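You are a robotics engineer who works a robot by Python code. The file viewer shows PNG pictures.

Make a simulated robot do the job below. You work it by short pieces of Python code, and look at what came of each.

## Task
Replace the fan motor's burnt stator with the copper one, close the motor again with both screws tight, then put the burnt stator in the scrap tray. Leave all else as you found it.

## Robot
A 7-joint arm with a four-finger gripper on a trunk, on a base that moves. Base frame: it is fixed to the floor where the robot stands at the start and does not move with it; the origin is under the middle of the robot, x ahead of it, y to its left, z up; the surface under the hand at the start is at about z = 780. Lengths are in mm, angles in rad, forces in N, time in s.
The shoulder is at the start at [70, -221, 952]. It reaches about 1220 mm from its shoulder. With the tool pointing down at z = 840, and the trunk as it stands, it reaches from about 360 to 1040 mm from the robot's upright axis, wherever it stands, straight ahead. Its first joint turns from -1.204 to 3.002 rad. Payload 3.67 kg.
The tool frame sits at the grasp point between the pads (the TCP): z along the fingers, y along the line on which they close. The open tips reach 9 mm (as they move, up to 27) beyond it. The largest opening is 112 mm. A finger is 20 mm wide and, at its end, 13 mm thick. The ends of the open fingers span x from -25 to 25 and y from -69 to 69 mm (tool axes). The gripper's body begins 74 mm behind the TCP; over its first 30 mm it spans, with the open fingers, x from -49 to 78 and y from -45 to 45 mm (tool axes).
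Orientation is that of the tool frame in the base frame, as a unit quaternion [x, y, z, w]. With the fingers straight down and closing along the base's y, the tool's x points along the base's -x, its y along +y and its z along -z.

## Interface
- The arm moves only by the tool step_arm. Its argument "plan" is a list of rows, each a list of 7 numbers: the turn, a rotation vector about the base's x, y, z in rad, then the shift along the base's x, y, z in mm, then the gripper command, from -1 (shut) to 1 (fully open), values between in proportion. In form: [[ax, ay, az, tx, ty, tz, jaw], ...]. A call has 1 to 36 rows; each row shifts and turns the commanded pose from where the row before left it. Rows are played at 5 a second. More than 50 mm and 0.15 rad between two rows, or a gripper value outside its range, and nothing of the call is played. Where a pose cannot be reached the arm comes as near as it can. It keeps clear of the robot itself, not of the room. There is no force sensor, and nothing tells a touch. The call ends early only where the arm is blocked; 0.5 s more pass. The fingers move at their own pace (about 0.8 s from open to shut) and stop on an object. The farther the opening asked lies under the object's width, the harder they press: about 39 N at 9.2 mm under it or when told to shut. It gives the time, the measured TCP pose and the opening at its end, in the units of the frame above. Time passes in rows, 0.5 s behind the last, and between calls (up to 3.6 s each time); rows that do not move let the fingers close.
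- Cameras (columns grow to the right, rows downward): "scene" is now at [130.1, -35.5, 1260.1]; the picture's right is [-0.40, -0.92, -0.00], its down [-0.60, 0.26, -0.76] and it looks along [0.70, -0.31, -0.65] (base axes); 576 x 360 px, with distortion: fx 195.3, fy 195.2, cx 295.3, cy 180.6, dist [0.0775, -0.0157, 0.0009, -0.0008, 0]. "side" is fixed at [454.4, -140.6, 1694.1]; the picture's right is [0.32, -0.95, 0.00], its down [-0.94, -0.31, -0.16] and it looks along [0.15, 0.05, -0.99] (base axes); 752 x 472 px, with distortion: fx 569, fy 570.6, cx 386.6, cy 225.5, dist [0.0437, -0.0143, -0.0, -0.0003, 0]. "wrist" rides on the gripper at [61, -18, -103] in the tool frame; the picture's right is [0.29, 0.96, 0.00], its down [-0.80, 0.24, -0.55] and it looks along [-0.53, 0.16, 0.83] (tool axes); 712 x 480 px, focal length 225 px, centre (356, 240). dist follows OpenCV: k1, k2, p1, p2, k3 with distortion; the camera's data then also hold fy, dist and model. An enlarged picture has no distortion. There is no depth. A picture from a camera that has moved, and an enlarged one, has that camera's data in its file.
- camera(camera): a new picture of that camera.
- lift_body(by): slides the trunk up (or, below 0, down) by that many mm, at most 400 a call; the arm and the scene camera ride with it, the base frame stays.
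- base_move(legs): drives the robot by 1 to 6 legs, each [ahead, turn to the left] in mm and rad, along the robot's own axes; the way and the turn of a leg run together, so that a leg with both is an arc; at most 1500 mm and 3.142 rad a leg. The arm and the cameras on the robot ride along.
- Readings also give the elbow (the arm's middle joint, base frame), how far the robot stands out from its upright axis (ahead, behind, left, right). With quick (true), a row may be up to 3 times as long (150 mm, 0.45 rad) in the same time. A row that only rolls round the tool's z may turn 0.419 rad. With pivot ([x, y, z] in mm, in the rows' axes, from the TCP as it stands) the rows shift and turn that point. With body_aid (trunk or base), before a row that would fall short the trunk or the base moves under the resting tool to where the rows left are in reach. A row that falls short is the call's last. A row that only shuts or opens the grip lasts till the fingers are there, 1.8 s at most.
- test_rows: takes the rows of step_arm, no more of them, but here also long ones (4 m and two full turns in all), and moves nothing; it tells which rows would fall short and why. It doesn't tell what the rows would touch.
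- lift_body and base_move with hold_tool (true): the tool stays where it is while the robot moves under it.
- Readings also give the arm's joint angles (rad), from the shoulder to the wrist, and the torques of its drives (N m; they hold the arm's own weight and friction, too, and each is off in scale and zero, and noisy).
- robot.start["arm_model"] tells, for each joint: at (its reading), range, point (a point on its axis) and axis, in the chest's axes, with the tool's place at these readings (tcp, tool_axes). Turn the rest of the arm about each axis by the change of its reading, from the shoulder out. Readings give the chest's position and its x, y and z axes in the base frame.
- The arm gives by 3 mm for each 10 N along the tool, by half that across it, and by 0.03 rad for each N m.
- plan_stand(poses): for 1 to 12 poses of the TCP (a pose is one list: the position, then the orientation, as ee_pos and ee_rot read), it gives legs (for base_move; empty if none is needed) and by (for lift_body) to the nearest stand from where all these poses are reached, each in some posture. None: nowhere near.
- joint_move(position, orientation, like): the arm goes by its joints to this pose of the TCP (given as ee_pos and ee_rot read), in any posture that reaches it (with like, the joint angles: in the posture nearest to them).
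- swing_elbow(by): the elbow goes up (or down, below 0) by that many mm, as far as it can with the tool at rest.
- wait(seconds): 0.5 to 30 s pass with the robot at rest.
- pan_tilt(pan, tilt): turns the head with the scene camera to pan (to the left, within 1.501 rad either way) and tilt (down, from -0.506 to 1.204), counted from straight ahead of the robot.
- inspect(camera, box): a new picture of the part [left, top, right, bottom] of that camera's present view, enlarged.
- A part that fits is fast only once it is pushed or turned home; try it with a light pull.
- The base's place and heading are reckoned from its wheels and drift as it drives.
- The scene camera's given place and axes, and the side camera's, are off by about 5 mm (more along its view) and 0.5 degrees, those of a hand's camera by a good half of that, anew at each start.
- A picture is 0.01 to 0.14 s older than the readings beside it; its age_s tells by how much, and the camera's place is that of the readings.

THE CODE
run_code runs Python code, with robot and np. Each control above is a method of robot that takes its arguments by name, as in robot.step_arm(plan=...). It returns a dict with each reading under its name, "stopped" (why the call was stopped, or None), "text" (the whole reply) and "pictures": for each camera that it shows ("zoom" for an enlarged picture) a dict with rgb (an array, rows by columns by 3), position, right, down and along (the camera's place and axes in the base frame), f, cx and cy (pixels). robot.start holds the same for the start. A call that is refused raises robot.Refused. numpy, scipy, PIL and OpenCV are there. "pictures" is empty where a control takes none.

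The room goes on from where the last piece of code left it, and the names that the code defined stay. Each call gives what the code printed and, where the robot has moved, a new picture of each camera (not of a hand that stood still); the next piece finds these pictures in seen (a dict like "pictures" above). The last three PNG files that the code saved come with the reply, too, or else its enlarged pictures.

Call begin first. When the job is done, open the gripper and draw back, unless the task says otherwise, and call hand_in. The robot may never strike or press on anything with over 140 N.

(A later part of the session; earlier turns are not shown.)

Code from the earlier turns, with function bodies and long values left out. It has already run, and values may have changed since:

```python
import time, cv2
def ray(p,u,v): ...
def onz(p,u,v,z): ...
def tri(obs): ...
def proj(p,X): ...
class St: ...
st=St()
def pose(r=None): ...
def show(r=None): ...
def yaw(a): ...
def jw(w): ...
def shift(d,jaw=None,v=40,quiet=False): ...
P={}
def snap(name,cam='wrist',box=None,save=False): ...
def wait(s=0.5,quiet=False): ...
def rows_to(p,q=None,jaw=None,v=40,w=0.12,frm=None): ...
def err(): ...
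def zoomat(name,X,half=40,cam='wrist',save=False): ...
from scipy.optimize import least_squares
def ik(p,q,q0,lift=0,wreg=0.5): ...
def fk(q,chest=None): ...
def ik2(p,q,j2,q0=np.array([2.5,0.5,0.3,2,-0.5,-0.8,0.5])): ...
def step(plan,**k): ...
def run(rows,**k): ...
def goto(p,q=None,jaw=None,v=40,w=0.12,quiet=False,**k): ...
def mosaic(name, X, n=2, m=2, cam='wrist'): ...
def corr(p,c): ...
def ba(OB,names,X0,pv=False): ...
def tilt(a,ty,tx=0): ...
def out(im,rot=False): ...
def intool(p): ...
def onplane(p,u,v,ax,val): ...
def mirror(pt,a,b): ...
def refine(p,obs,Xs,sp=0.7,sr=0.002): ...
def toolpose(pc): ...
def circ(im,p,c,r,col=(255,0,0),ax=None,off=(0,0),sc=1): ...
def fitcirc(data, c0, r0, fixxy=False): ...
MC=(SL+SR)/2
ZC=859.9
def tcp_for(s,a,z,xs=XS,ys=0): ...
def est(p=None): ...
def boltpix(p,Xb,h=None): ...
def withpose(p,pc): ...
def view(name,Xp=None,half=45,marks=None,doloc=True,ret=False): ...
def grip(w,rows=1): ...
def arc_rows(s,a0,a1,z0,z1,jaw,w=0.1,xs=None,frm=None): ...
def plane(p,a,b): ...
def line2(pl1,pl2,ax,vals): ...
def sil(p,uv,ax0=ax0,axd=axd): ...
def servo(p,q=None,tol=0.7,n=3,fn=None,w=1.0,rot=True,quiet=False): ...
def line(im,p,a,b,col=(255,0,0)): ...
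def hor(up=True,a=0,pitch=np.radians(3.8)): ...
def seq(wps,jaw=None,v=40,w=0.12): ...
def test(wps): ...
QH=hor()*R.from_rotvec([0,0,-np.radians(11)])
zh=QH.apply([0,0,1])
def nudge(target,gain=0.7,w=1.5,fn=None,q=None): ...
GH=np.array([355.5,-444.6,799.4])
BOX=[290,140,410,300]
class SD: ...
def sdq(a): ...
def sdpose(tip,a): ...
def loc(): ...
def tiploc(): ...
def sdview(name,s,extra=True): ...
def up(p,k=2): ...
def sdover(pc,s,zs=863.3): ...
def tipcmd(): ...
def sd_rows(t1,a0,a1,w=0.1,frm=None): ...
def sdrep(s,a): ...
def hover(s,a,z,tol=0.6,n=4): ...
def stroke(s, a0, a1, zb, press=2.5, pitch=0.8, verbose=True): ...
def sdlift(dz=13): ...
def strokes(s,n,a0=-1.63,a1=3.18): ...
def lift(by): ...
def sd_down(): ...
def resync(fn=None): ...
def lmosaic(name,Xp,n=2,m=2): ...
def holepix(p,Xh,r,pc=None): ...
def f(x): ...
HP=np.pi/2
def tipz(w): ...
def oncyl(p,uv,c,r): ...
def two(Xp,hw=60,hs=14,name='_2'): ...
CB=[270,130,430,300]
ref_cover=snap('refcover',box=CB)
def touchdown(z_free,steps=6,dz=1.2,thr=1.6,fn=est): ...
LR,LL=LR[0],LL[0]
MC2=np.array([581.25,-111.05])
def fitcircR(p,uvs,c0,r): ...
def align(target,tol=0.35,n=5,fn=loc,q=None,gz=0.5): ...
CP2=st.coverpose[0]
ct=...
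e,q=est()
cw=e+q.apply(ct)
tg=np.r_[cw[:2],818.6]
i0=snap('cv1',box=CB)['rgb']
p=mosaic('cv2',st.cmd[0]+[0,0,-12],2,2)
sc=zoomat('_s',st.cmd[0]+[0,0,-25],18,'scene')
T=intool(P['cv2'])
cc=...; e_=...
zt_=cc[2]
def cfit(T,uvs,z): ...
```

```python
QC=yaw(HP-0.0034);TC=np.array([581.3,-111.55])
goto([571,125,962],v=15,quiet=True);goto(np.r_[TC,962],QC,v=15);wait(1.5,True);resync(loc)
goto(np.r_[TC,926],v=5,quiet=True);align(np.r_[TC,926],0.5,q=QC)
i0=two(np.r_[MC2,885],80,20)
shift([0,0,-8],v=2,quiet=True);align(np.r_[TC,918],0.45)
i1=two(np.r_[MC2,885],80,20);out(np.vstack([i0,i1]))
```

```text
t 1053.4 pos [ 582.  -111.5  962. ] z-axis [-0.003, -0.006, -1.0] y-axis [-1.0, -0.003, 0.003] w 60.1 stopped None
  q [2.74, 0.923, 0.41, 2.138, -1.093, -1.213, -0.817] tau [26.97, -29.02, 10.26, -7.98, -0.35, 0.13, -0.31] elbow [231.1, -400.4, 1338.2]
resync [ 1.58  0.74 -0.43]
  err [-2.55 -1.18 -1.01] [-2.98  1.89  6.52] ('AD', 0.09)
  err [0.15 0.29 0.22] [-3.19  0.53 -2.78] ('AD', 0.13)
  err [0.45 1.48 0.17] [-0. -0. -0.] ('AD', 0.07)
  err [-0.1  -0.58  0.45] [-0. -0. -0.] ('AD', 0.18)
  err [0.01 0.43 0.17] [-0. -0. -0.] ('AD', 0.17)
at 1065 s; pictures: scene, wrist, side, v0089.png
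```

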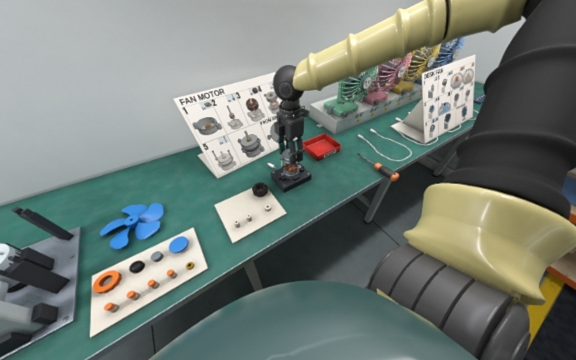

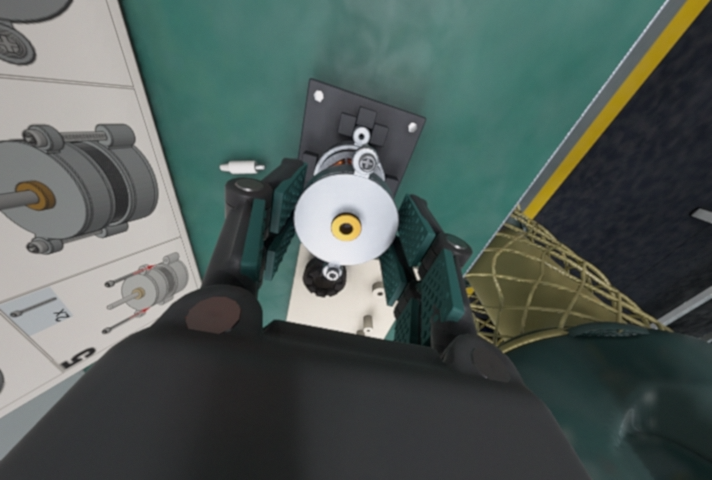

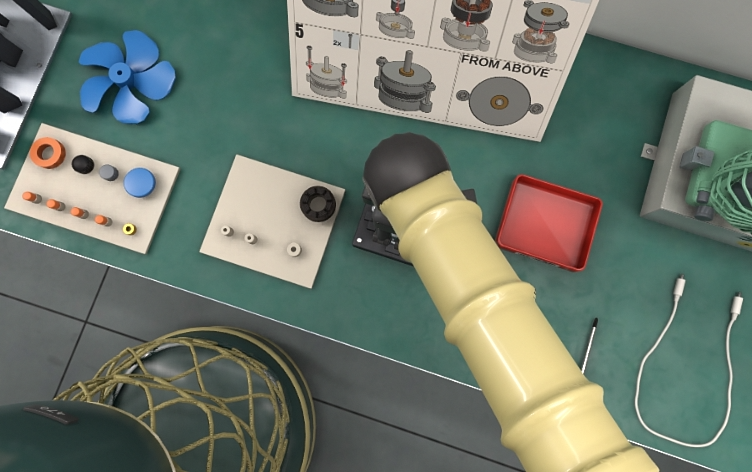

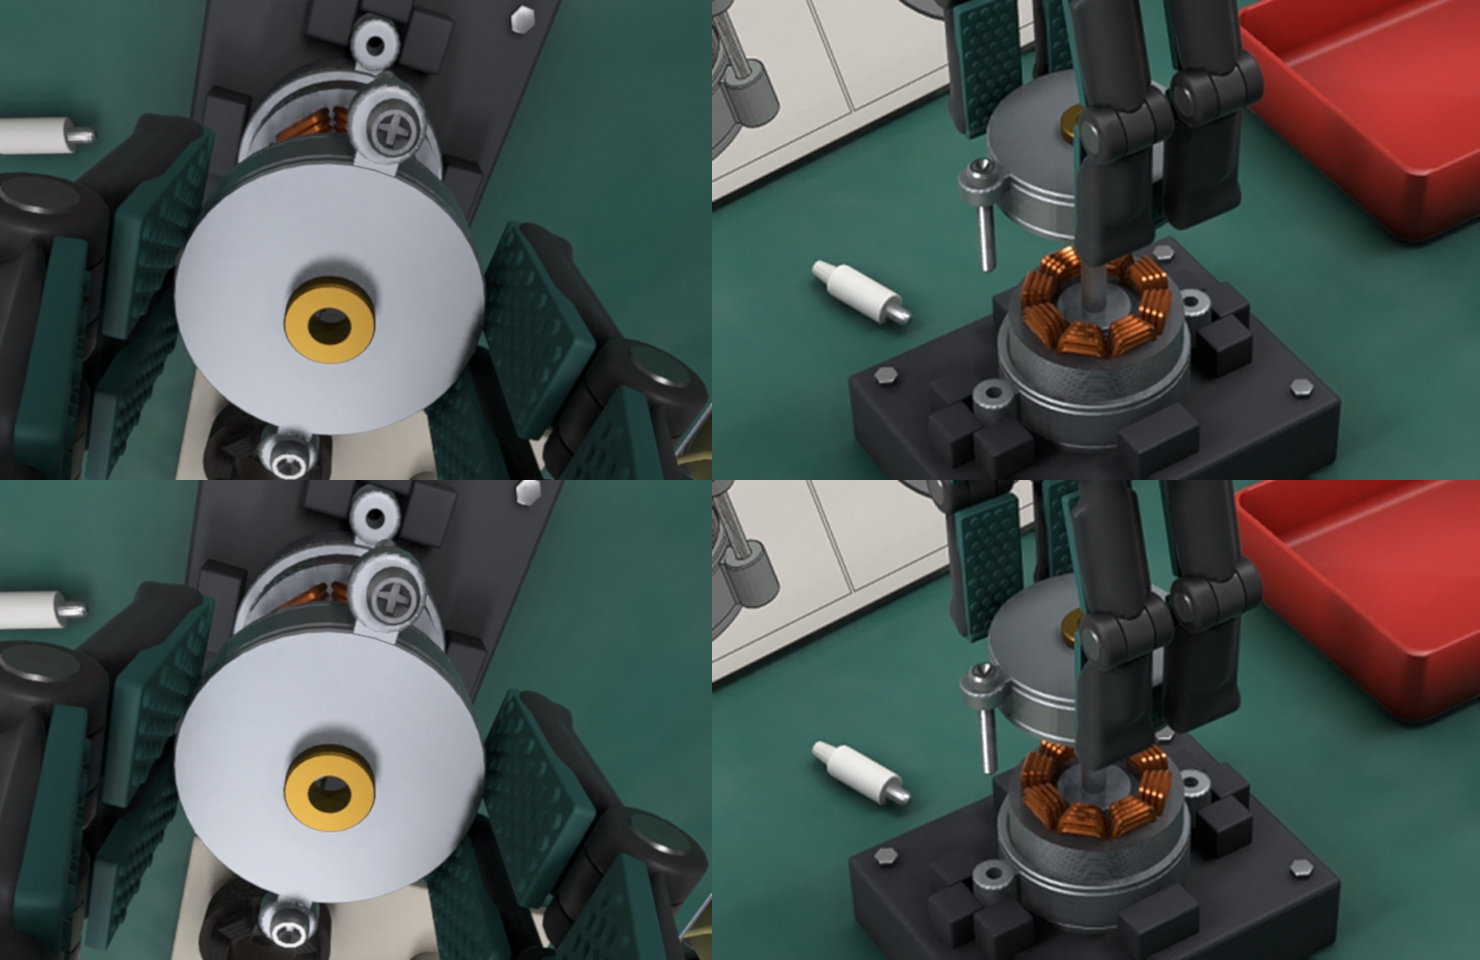

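```python
def insert(xy,zend,dz=2.0,lagmax=2.5,qt=None):
    e=loc()[0];off=e[2]-st.cmd[0][2]
    while e[2]>zend+0.3:
        d=np.clip((xy-e[:2])*0.35,-0.4,0.4)
        shift([d[0],d[1],-min(dz,max(0.8,e[2]-zend))],v=1.5,quiet=True);wait(.5,True);e,q,k,m=loc();lag=e[2]-st.cmd[0][2]-off
        print(e-np.r_[xy,0],'lag %.1f'%lag,k,m,1000*(q*(qt or QC).inv()).as_rotvec(),st.last['joint torques'][3:])
        if lag>lagmax: print('hung');return False
    return True
ok=insert(TC,903)
i0=two(np.r_[MC2,880],80,18)
if ok: ok=insert(TC,879,dz=5,lagmax=3)
i1=two(np.r_[MC2,850],85,15);out(np.vstack([i0,i1]))
```

```text
[  0.52  -0.65 914.97] lag -1.2 AD 0.11 [-2.02  4.01 -2.17] [-7.76, -0.23, 0.04, -0.34]
[ -0.91  -0.56 912.86] lag -1.3 AD 0.07 [-3.09  1.94 -2.78] [-7.16, -0.21, -0.09, -0.43]
[ -0.31   0.75 911.41] lag -0.8 AD 0.08 [-4.45  1.17 -1.89] [-7.36, -0.18, -0.04, -0.41]
[  0.5    0.96 910.  ] lag -0.2 AD 0.08 [-3.97  1.29 -3.1 ] [-7.74, -0.19, -0.04, -0.32]
[  0.7   -0.16 907.16] lag -1.0 AD 0.07 [-2.65  3.27 -1.99] [-7.33, -0.2, -0.1, -0.28]
[  0.85  -0.68 905.72] lag -0.5 AD 0.08 [-2.92  2.92 -2.3 ] [-7.52, -0.21, -0.01, -0.36]
[  0.29  -0.65 904.53] lag 0.4 AD 0.18 [-3.    3.39 -2.83] [-6.83, -0.22, 0.1, -0.38]
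[ -0.36  -0.47 901.07] lag -1.6 AD 0.14 [-1.09  1.6  -2.67] [-6.86, -0.17, -0.02, -0.5]
[  0.46   0.27 897.54] lag 1.5 AD 0.11 [-3.08  1.29 -1.46] [-7.64, -0.23, -0.04, -0.4]
[ -0.36   0.35 891.92] lag 0.9 AD 0.14 [-3.84  1.89 -1.56] [-6.45, -0.08, 0.04, -0.41]
[ -0.16   0.84 886.75] lag 0.7 AD 0.08 [-3.6   2.21 -1.26] [-6.86, -0.21, 0.05, -0.34]
[  0.17   0.15 882.69] lag 1.6 AD 0.12 [-3.22  3.02 -1.81] [-7.1, -0.19, 0.0, -0.62]
[ -1.12  -0.44 878.86] lag 1.5 AD 0.11 [-4.51  2.17 -1.79] [-7.08, -0.13, -0.05, -0.32]
at 1082 s; pictures: scene, wrist, side, v0090.png
```

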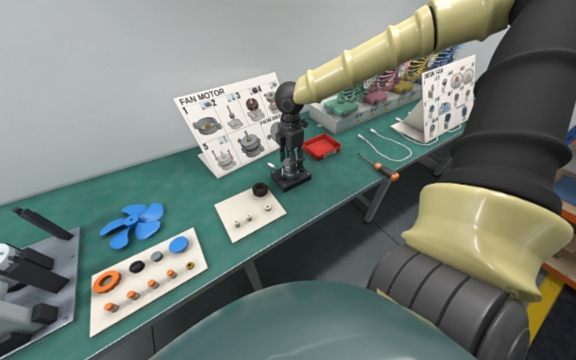

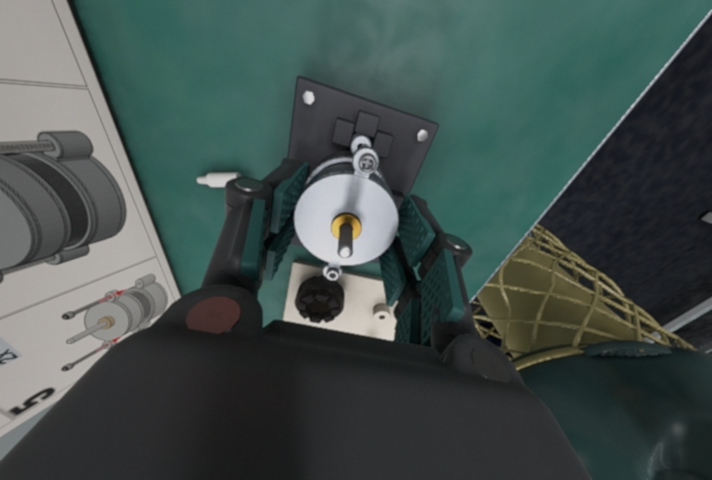

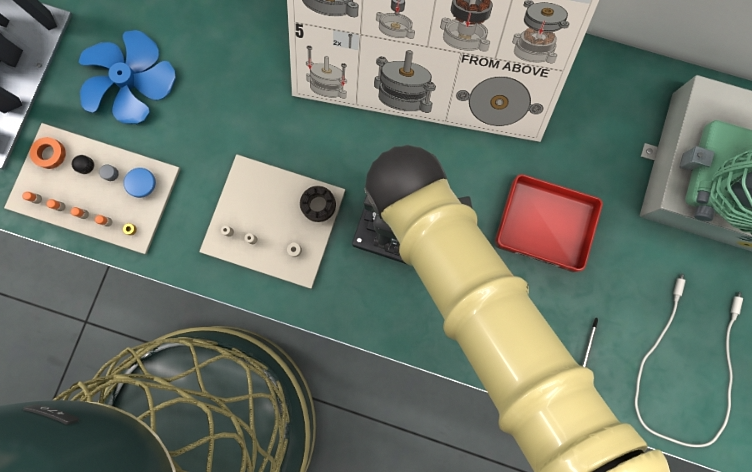

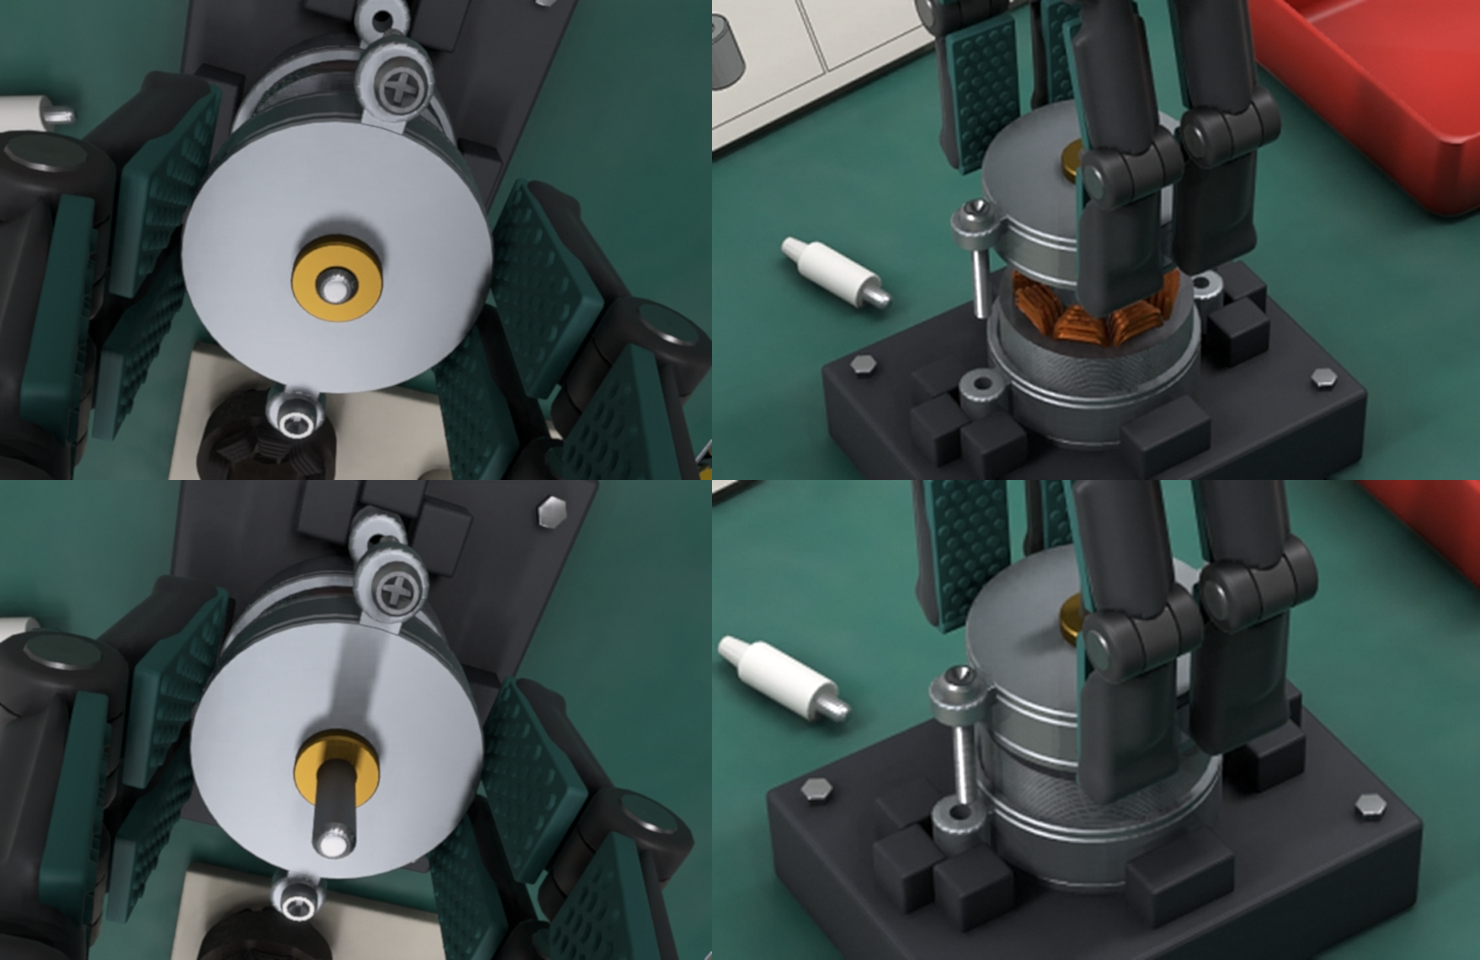

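```python
TC2=np.array([581.85,-111.05])
align(np.r_[TC2,877],0.3,n=6)
def scrview():
    a=zoomat('_a',np.r_[LR[:2],835],28);a=withpose(a,st.pc);im=a['rgb'].copy()
    sc=zoomat('_s',np.r_[MC2,842],11,'scene')
    return np.hstack([im[:,116:596],cv2.resize(sc['rgb'],(768,480),interpolation=cv2.INTER_CUBIC)])
i0=scrview()
insert(TC2,874.6,dz=1.2)
i1=scrview();out(np.vstack([i0,i1]))
```

```text
err [-0.86 -0.69  2.55] [-0. -0. -0.] ('AD', 0.09)
  err [-0.09 -0.72  0.02] [-0. -0. -0.] ('AD', 0.06)
  err [-0.1  -0.74  0.02] [-0. -0. -0.] ('AD', 0.06)
  err [-0.32  0.05  0.5 ] [-0. -0. -0.] ('AD', 0.14)
  err [-0.33  0.05  0.51] [-0. -0. -0.] ('AD', 0.14)
  err [ 0.59  0.41 -0.65] [-0. -0. -0.] ('AD', 0.12)
[ -0.31  -0.08 874.7 ] lag -0.4 AD 0.18 [-4.8  -0.07 -1.76] [-6.75, -0.21, 0.09, -0.41]
at 1091 s; pictures: scene, wrist, side, v0091.png
```

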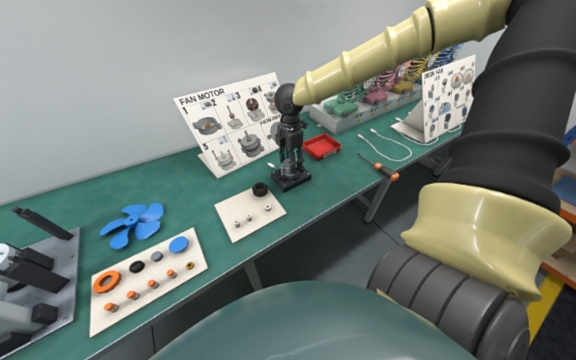

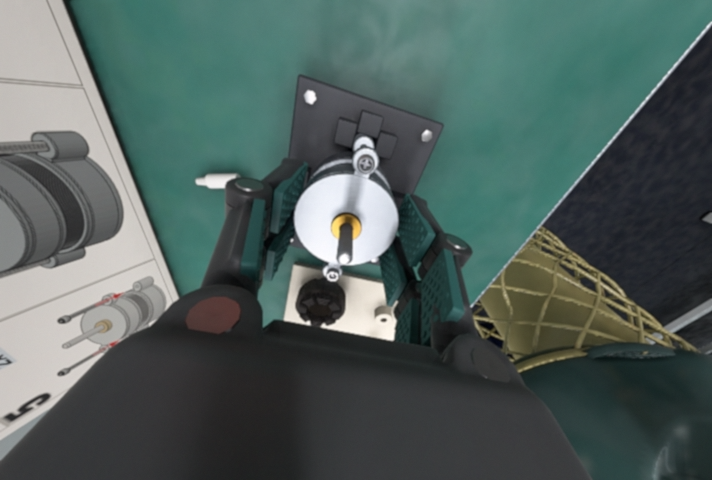

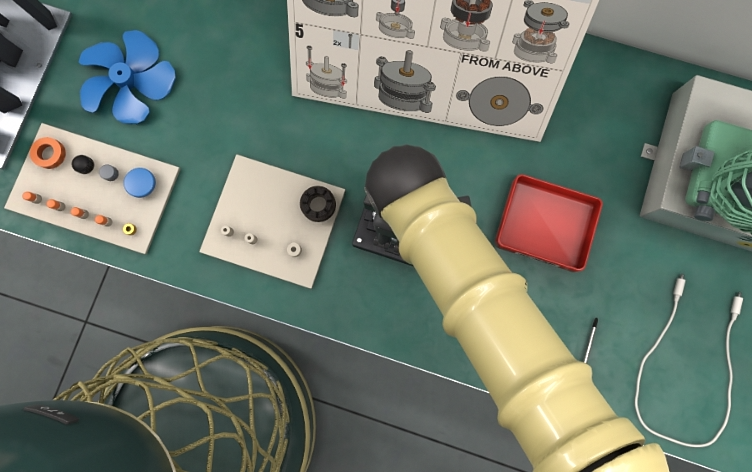

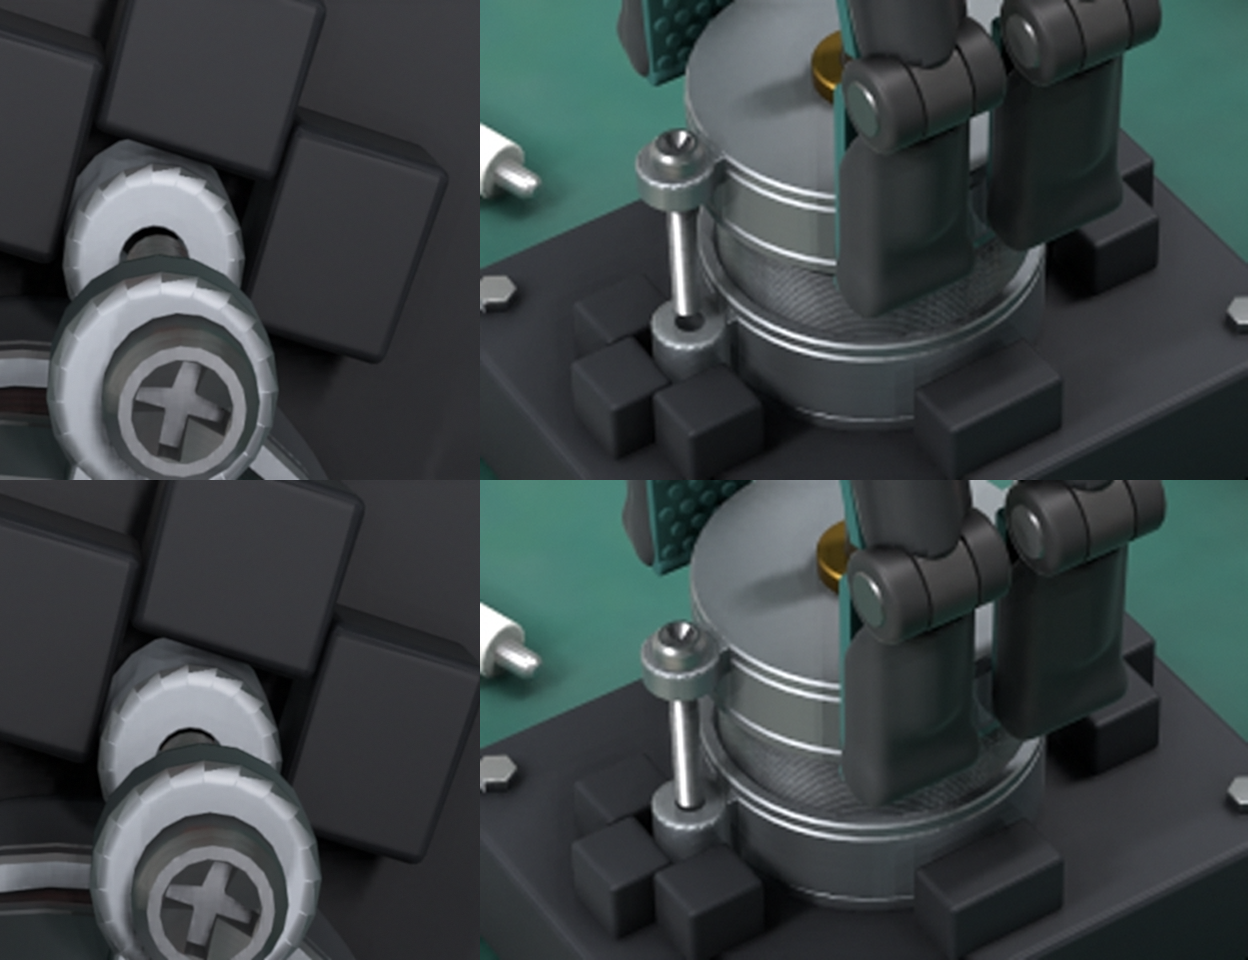

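```python
ok=insert(np.array([581.5,-111.25]),868,dz=1.1,lagmax=2.8)
out(scrview())
```

```text
[  0.02   0.87 874.01] lag 0.4 AD 0.11 [-4.14  1.41 -1.43] [-6.66, -0.31, 0.05, -0.34]
[  0.3   -0.15 873.2 ] lag 0.7 AD 0.11 [-2.92  1.95 -3.3 ] [-6.89, -0.26, -0.16, -0.31]
[  0.3   -0.21 873.21] lag 1.8 AD 0.11 [-3.42  2.04 -3.27] [-6.24, -0.38, -0.03, -0.28]
[  0.31   0.54 873.43] lag 3.1 AD 0.04 [-4.1   5.08 -2.84] [-5.69, -0.43, 0.1, -0.34]
hung
at 1095 s; pictures: scene, wrist, side, v0092.png
```

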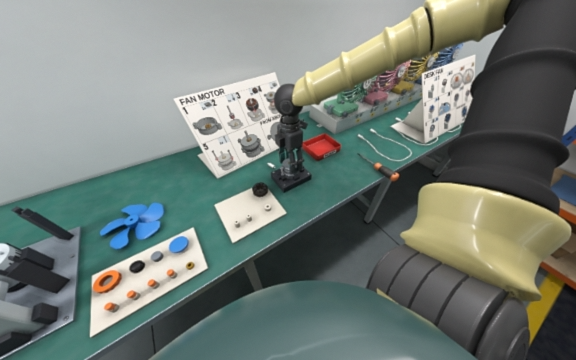

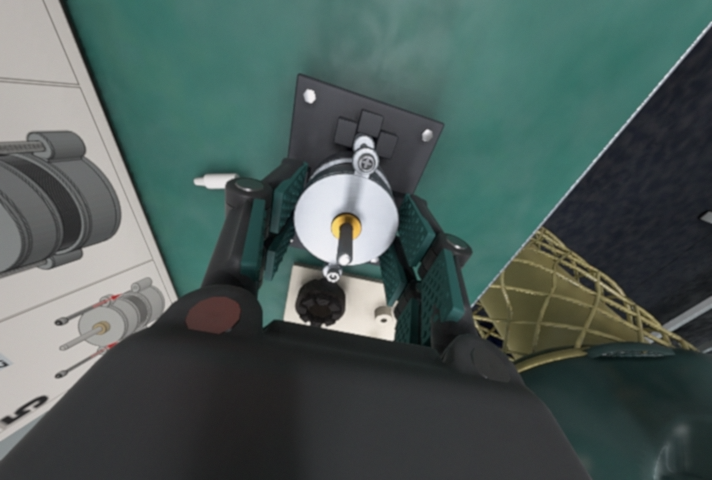

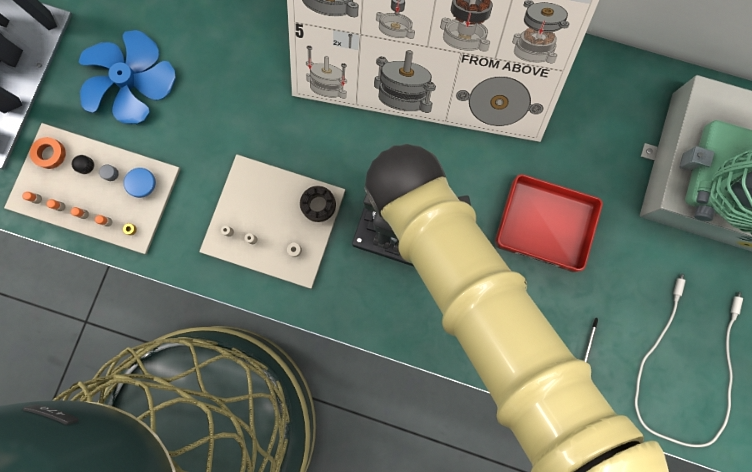

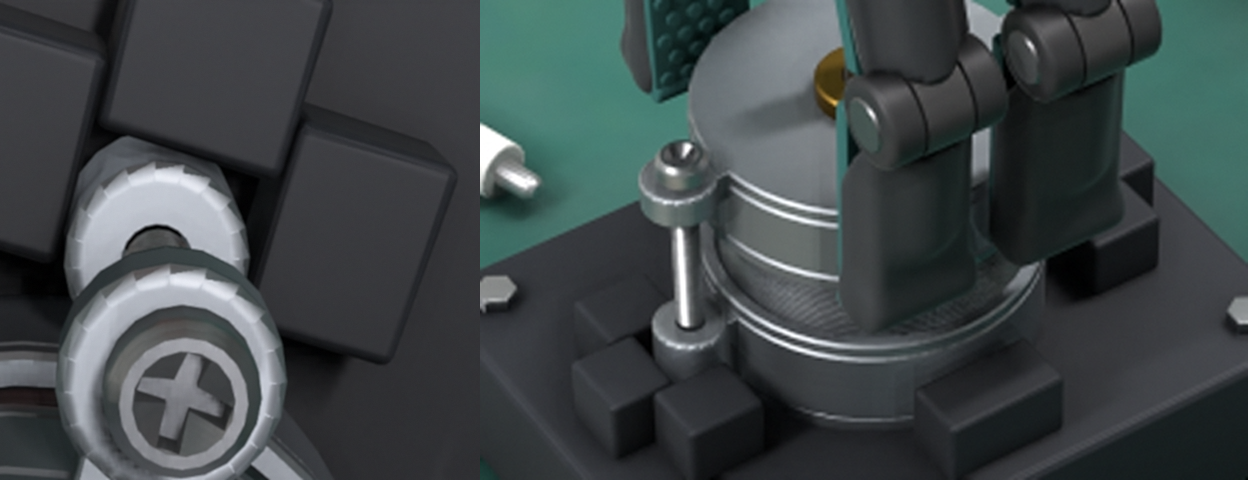

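```python
shift([0,0,1.6],v=1,quiet=True);wait(.5,True);e=loc()[0];print(e,st.cmd[0])
TC3=np.array([581.05,-111.6])
for i in range(8):
    d=np.clip((TC3-e[:2])*0.8,-0.6,0.6)
    shift([d[0],d[1],0],quiet=True);wait(.6,True);e=loc()[0];print(e-np.r_[TC3,0],st.cmd[0]-np.r_[TC3,0],st.last['joint torques'][3:])
    if e[2]<872.4 or np.linalg.norm(TC3-e[:2])<0.15: break
out(scrview())
```

```text
[ 581.52 -110.68  873.19] [ 582.91 -110.57  873.17]
[  0.48   0.95 873.22] [  1.49   0.43 873.17] [-6.66, -0.17, 0.22, -0.36]
[  0.43  -0.64 873.04] [  1.1   -0.17 873.17] [-6.68, -0.19, -0.33, -0.38]
[  0.19   0.19 873.25] [  0.76   0.34 873.17] [-6.43, -0.27, 0.09, -0.36]
[  0.23   0.21 873.24] [  0.61   0.19 873.17] [-6.95, -0.19, 0.03, -0.33]
[  0.21   0.21 873.2 ] [  0.43   0.02 873.17] [-6.1, -0.24, 0.01, -0.41]
[ -0.56  -0.17 872.75] [  0.26  -0.14 873.17] [-6.01, -0.17, -0.43, -0.36]
[ -0.38  -0.38 872.26] [  0.71  -0.01 873.17] [-6.41, -0.39, -0.26, -0.28]
at 1103 s; pictures: scene, wrist, side, v0093.png
```

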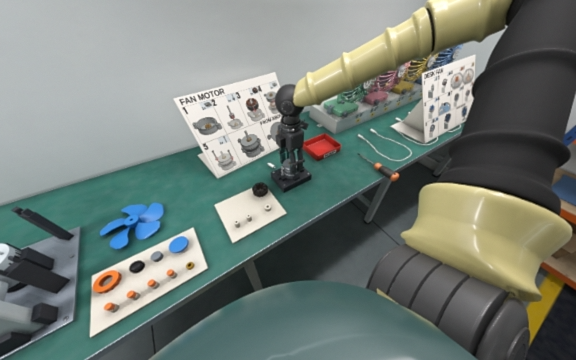

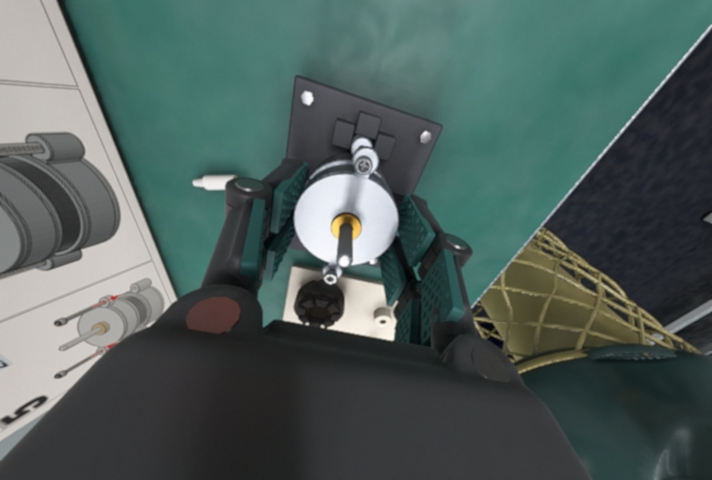

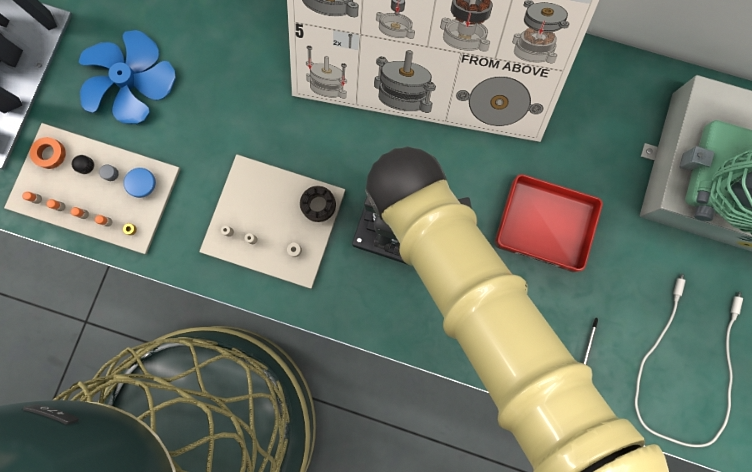

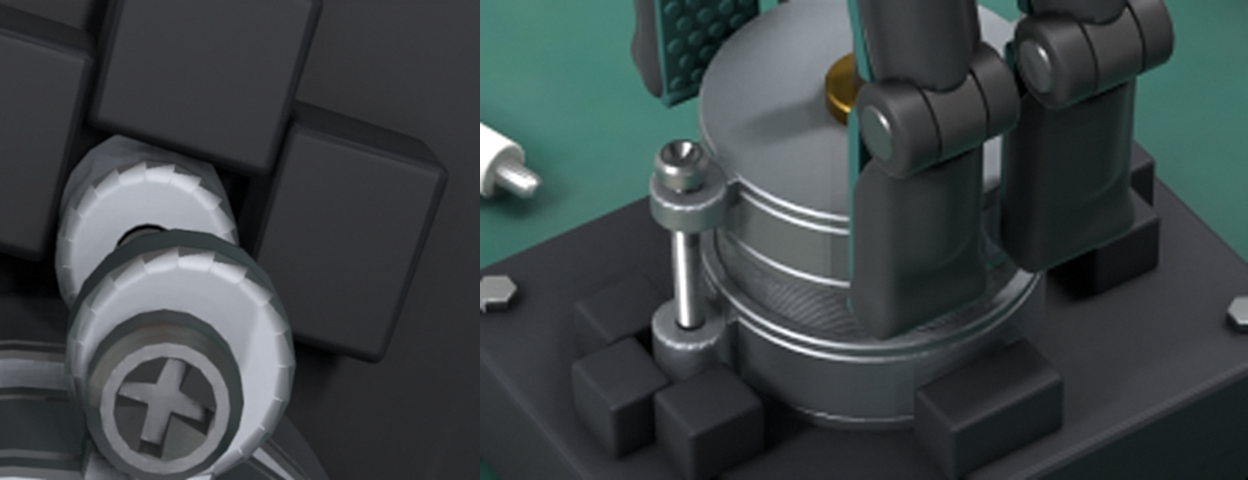

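```python
for i in range(6):
    shift([0.1,0.1,-1.1],quiet=True);wait(.6,True);e,q,k,m=loc();print(e-np.r_[TC3,0],st.cmd[0]-np.r_[TC3,0],st.last['joint torques'][3:],1000*(q*QC.inv()).as_rotvec())
    if e[2]-st.cmd[0][2]>2.6: break
out(scrview())
```

```text
[ -0.84  -0.26 871.52] [  0.81   0.09 872.07] [-6.24, 0.01, -0.35, -0.41] [-4.23 -0.09 -1.5 ]
[ -1.07  -0.07 871.08] [  0.91   0.19 870.97] [-5.67, 0.02, -0.43, -0.27] [-3.72 -0.44 -3.04]
[ -1.14   0.73 870.44] [  1.01   0.29 869.87] [-5.0, 0.03, 0.08, -0.26] [-4.52  2.46 -2.32]
[ -1.03   0.7  870.31] [  1.11   0.39 868.77] [-6.02, -0.09, -0.15, -0.38] [-6.4   2.84 -1.81]
[ -1.18   0.34 870.27] [  1.21   0.49 867.67] [-5.53, -0.38, -0.39, -0.31] [-5.64  2.13 -1.98]
at 1108 s; pictures: scene, wrist, side, v0094.png
```

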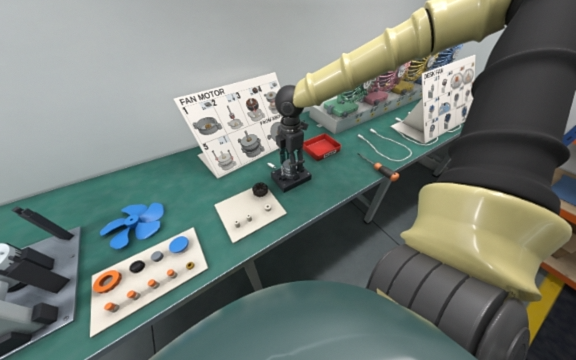

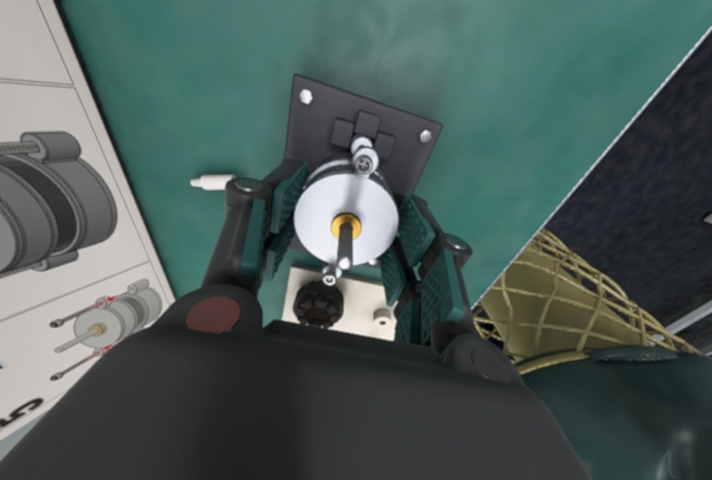

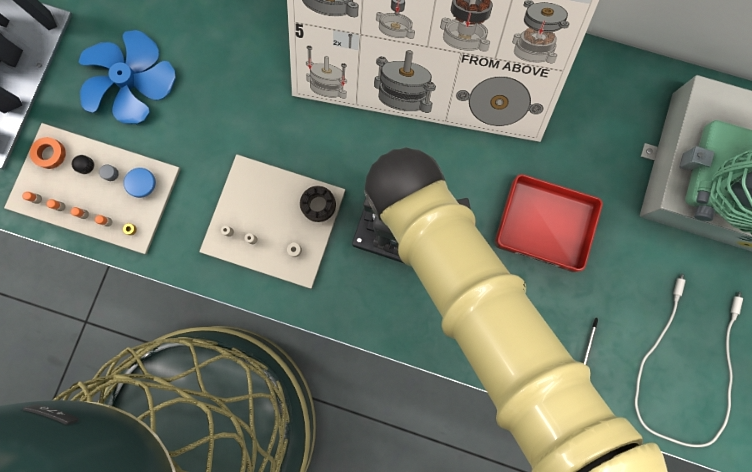

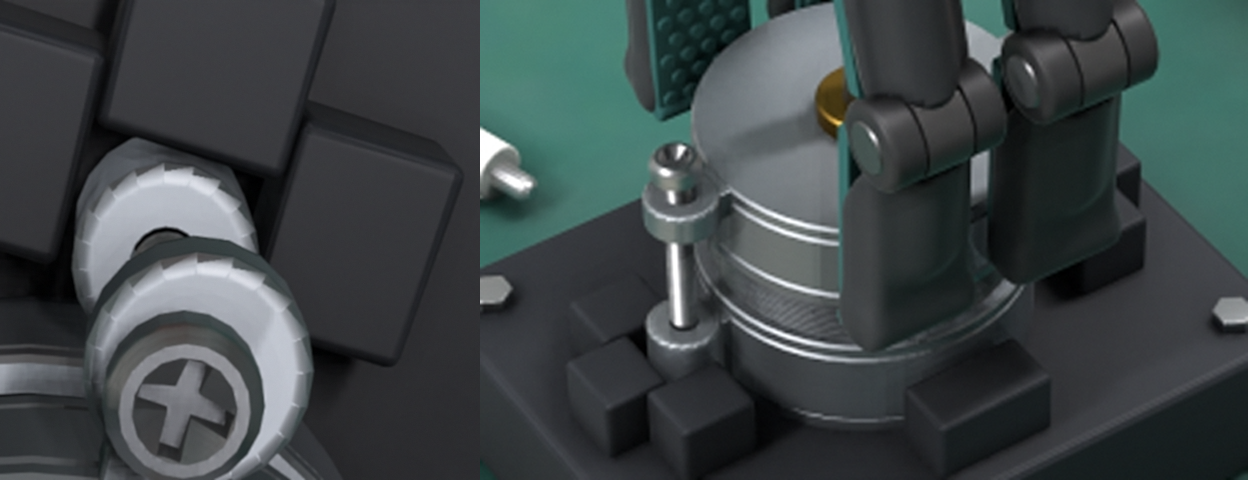

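```python
shift([0,0,2.6],v=1.3,quiet=True);wait(.5,True);print(loc()[0])
grip(58);grip(64);grip(76);wait(.5,True)
shift([0,0,25],v=4,quiet=True);shift([0,0,45],v=12,quiet=True)
def motmarks(dz=4.0): return [(np.r_[MC2,ZC],30.2),(np.r_[LR[:2],ZC],6.5),(np.r_[LL[:2],ZC],6.5),(np.r_[LR[:2],863.3+dz],4.7),(np.r_[LL[:2],863.3+dz],4.7),(np.r_[LR[:2],829.55],6.4),(np.r_[LL[:2],829.55],6.4)]
def inspect_motor(tag,dz=4.0):
    goto([600,-111,940],yaw(0),jaw=1,v=15,quiet=True);wait(1.5,True);resync(loc)
    p=lmosaic(tag+'0',np.r_[MC,850],2,2);im=p['rgb'].copy()
    for c,r in motmarks(dz): circ(im,p,c,r)
    out(im[100:860,200:1200])
    goto([565,-111,908],tilt(0,0.42),v=12,w=0.06);wait(1.5,True)
    p=lmosaic(tag+'1',np.r_[MC,850],2,2);im=p['rgb'].copy()
    for c,r in motmarks(dz): circ(im,p,c,r)
    out(im[100:860,200:1200])
    goto([590,-111,945],yaw(0),v=15,w=0.06)
inspect_motor('e')
```

```text
[ 580.69 -111.06  870.87]
resync [-1.31  0.4  -0.49]
e0 [-0.   -0.    0.01] ABCD 0.16
t 1121.5 pos [ 563.9 -112.5  909.6] z-axis [0.405, 0.005, -0.914] y-axis [0.001, 1.0, 0.006] w 111.5 stopped None
  q [2.922, 0.508, -0.096, 2.407, -1.566, -0.339, 1.182] tau [22.09, -22.57, 5.84, -8.63, -0.37, 0.32, -0.4] elbow [205.6, -247.0, 1486.5]
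e1 [-0.27 -0.74  0.94] AB 0.23
t 1124.8 pos [ 591.2 -112.1  945.2] z-axis [-0.002, 0.004, -1.0] y-axis [-0.008, 1.0, 0.004] w 111.5 stopped None
  q [2.813, 0.646, 0.145, 2.126, -0.862, -0.929, 0.552] tau [26.92, -24.97, 7.64, -10.5, -0.12, 0.05, -0.38] elbow [239.3, -301.1, 1436.6]
at 1125 s; pictures: scene, wrist, side, v0095.png, v0096.png
```

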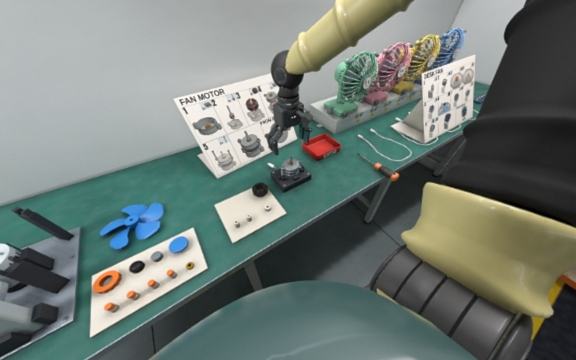

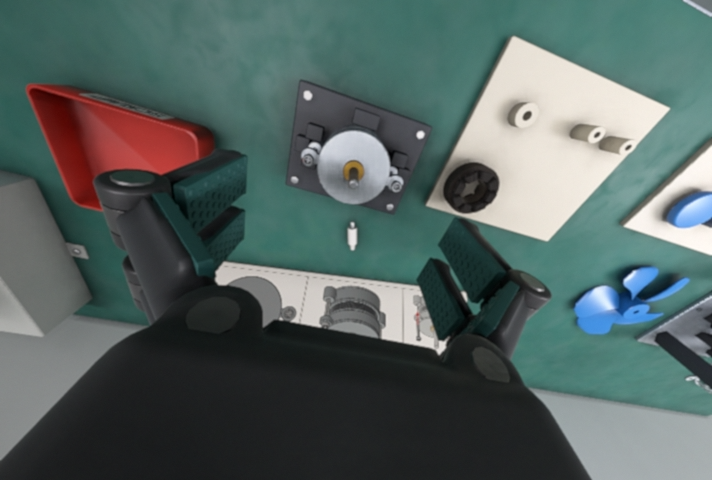

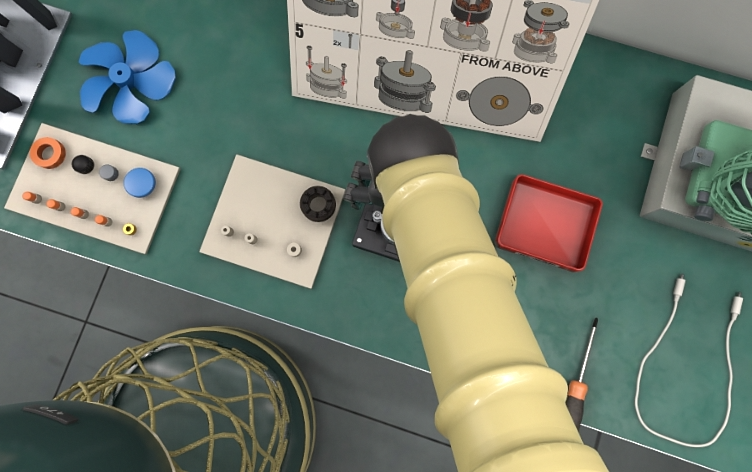

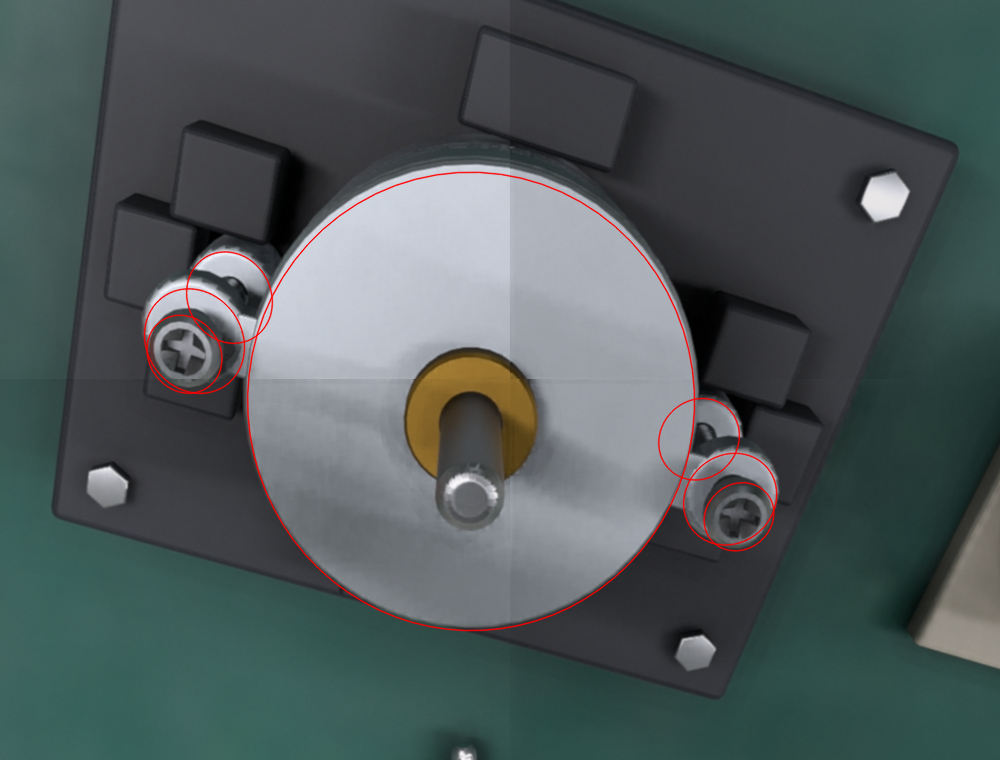

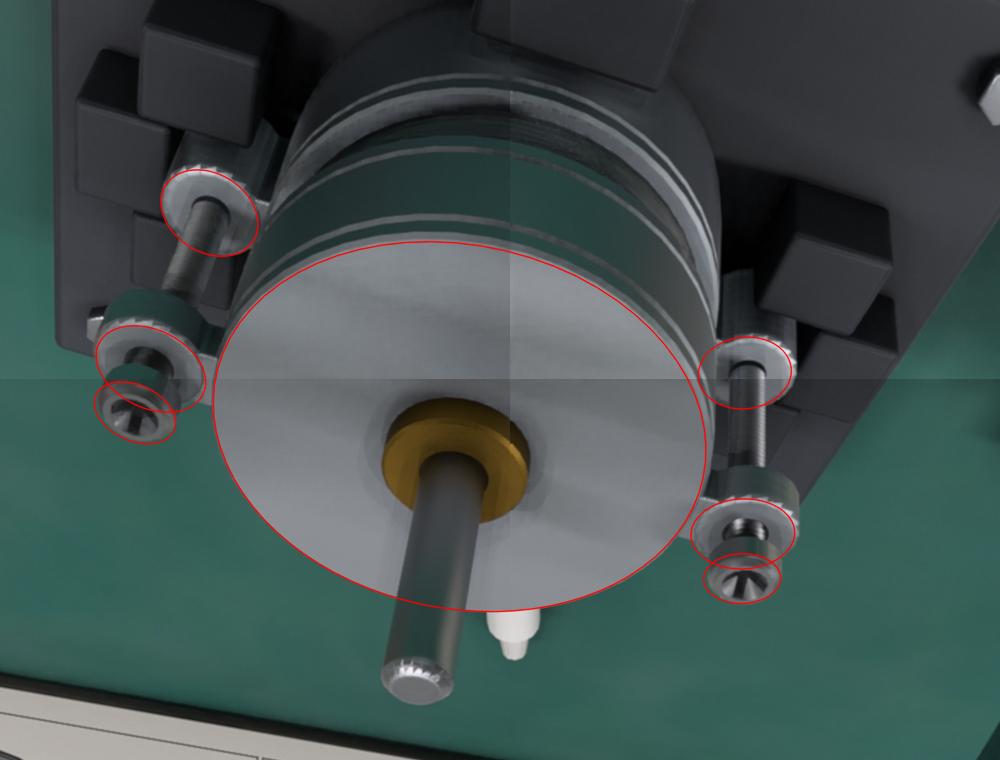

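```python
o=np.array([200,100])
HR=tri([(P['e0'],*(o+(183,352))),(P['e1'],*(o+(133,421)))]);HL=tri([(P['e0'],*(o+(740,518))),(P['e1'],*(o+(743,586)))]);print(HR,HL)
def crossang(p,pairs,z):
    r=[]
    for a,b in pairs:
        d=onz(p,*a,z)-onz(p,*b,z);r.append((np.degrees(np.arctan2(d[1],d[0]))+45)%90-45)
    return r
print('R',crossang(P['e0'],[(o+(187,330),o+(180,374)),(o+(163,346),o+(204,357))],867))
print('L',crossang(P['e0'],[(o+(745,498),o+(735,537)),(o+(721,514),o+(759,522))],867))
print('orig L',crossang(P['g2'],[((315,240),(302,290)),((283,258),(335,272))],863))
goto([560,-250,960],yaw(0),jaw=jw(48),v=20,quiet=True);lift(130)
W=[([540,-330,1070],yaw(-1.5)),([500,-420,1030],yaw(-3.0)),([420,-440,960],hor(True,0,0.8)),([320,-444,880],hor(True,0,0.1)),(GH-55*zh+[0,0,30],QH),(GH-55*zh,QH)]
test(W)
for p,q in W[:5]: goto(p,q,v=18,w=0.09,quiet=True)
wait(1.5);resync()
goto(GH-55*zh,QH,v=6,quiet=True);nudge(GH-55*zh,0.7,q=QH);nudge(GH-55*zh,0,q=QH)
i1=snap('_',box=BOX)['rgb'];out(i1)
```

```text
(array([ 581.22, -148.59,  869.25]), [0.1, 0.1]) (array([580.59, -73.28, 868.68]), [0.12, 0.12])
R [np.float64(0.9063130199572242), np.float64(2.190386175496002)]
L [np.float64(8.797283326214), np.float64(5.109783364640535)]
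orig L [np.float64(2.8140089021599977), np.float64(0.8904633108040514)]
  err pos [-1.5  0.5  2.8] rot(mrad) [4. 8. 4.]
13 every row is in reach
t 1145.0 pos [ 299.5 -447.6  832.3] z-axis [0.998, 0.001, -0.064] y-axis [0.013, -0.983, 0.184] w 48.1 stopped None
  q [2.658, 1.19, -1.22, 2.098, 1.695, -1.684, -0.353] tau [7.23, -45.17, -1.07, 0.4, -0.5, -1.54, -0.26] elbow [158.6, -486.8, 1319.0]
resync [-1.15 -2.32 -1.39]
  err [-0.91  1.03  1.38] [ 4.79 -1.16  0.11]
  err [0.09 1.07 0.92] [ 5.21 -0.92  0.17]
at 1150 s; pictures: scene, wrist, side, v0097.png
```

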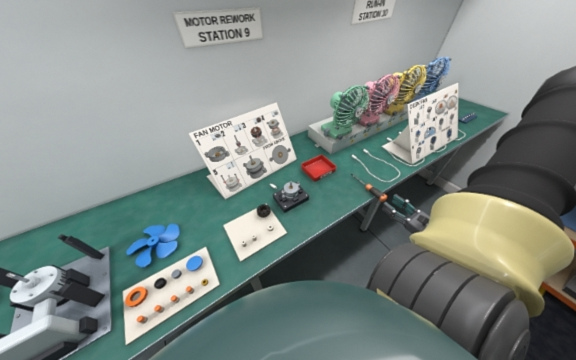

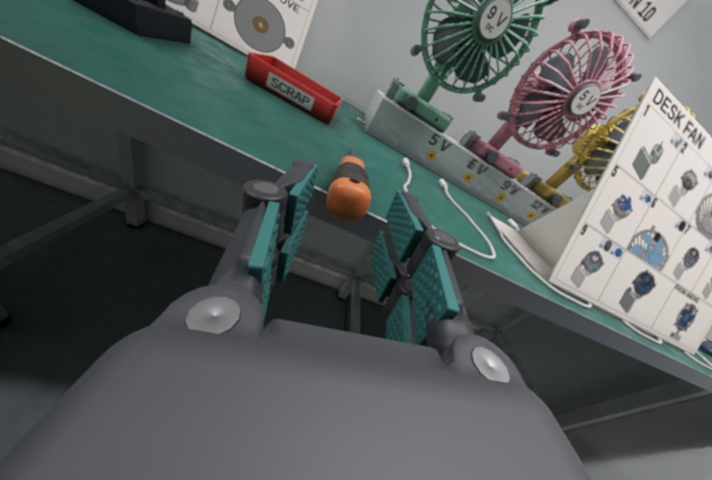

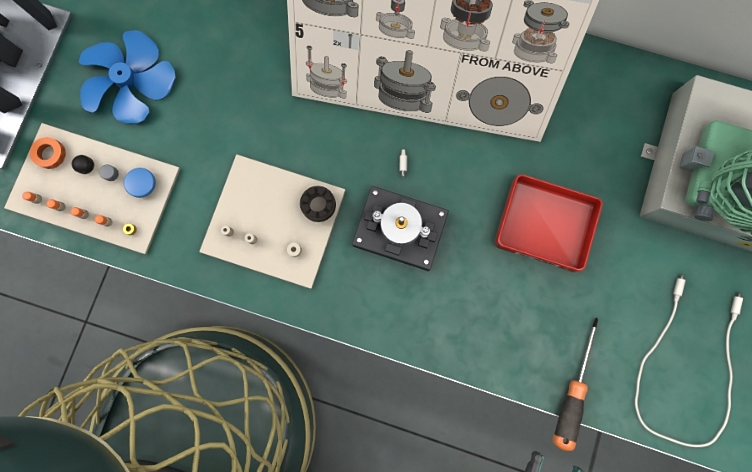

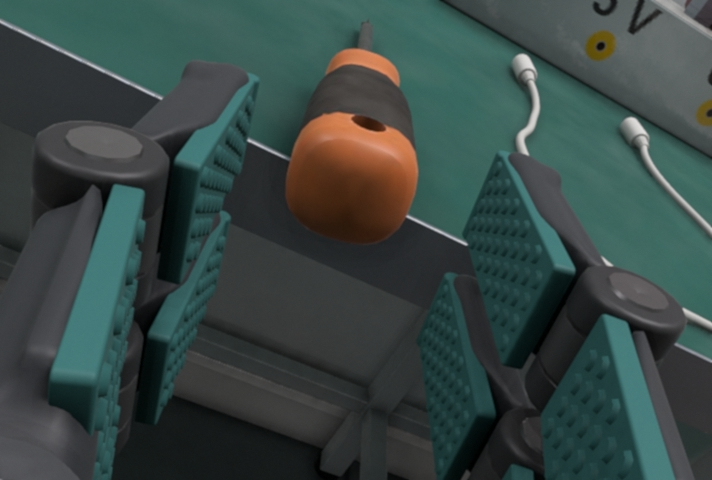

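```python
shift(45*zh+[0,-0.5,-0.5],v=5,quiet=True);nudge(GH-10*zh,0.6)
shift(10*zh,v=3,quiet=True);nudge(GH,0.5);nudge(GH,0,q=QH)
ims=[snap('_',box=BOX)['rgb']]
grip(38);grip(28);grip(10);wait(1);ims.append(snap('_',box=BOX)['rgb'])
for dz in (2,3,5):
    shift([0,0,dz],v=1,quiet=True);wait(1,True);print(st.last['joint torques'],st.last['gripper_width'])
ims.append(snap('_',box=BOX)['rgb'])
shift([5,0,25],v=3,quiet=True);ims.append(snap('_',box=BOX)['rgb'])
out(np.hstack([i[:,170:540] for i in ims]))
```

```text
err [0.22 1.84 2.33] [-0. -0. -0.]
  err [ 0.08 -0.12 -0.68] [-0. -0. -0.]
  err [ 0.19  0.3  -0.72] [-0.53  1.06  1.57]
t 1163.9 pos [ 355.3 -444.4  799.4] z-axis [0.998, -0.007, -0.063] y-axis [0.005, -0.982, 0.19] w 32.0 stopped None
  q [2.599, 1.239, -1.04, 2.051, 1.756, -1.578, -0.382] tau [8.58, -43.17, 0.38, 1.82, -0.89, -0.97, -0.37] elbow [160.2, -497.0, 1294.8]
[9.86, -43.25, 0.16, 0.17, -0.6, -1.8, -0.37] 32.0
[10.96, -44.76, 0.2, 1.21, -0.59, -1.8, -0.39] 32.0
[10.19, -44.45, 0.4, 1.15, -0.58, -1.81, -0.45] 32.0
at 1173 s; pictures: scene, wrist, side, v0098.png
```

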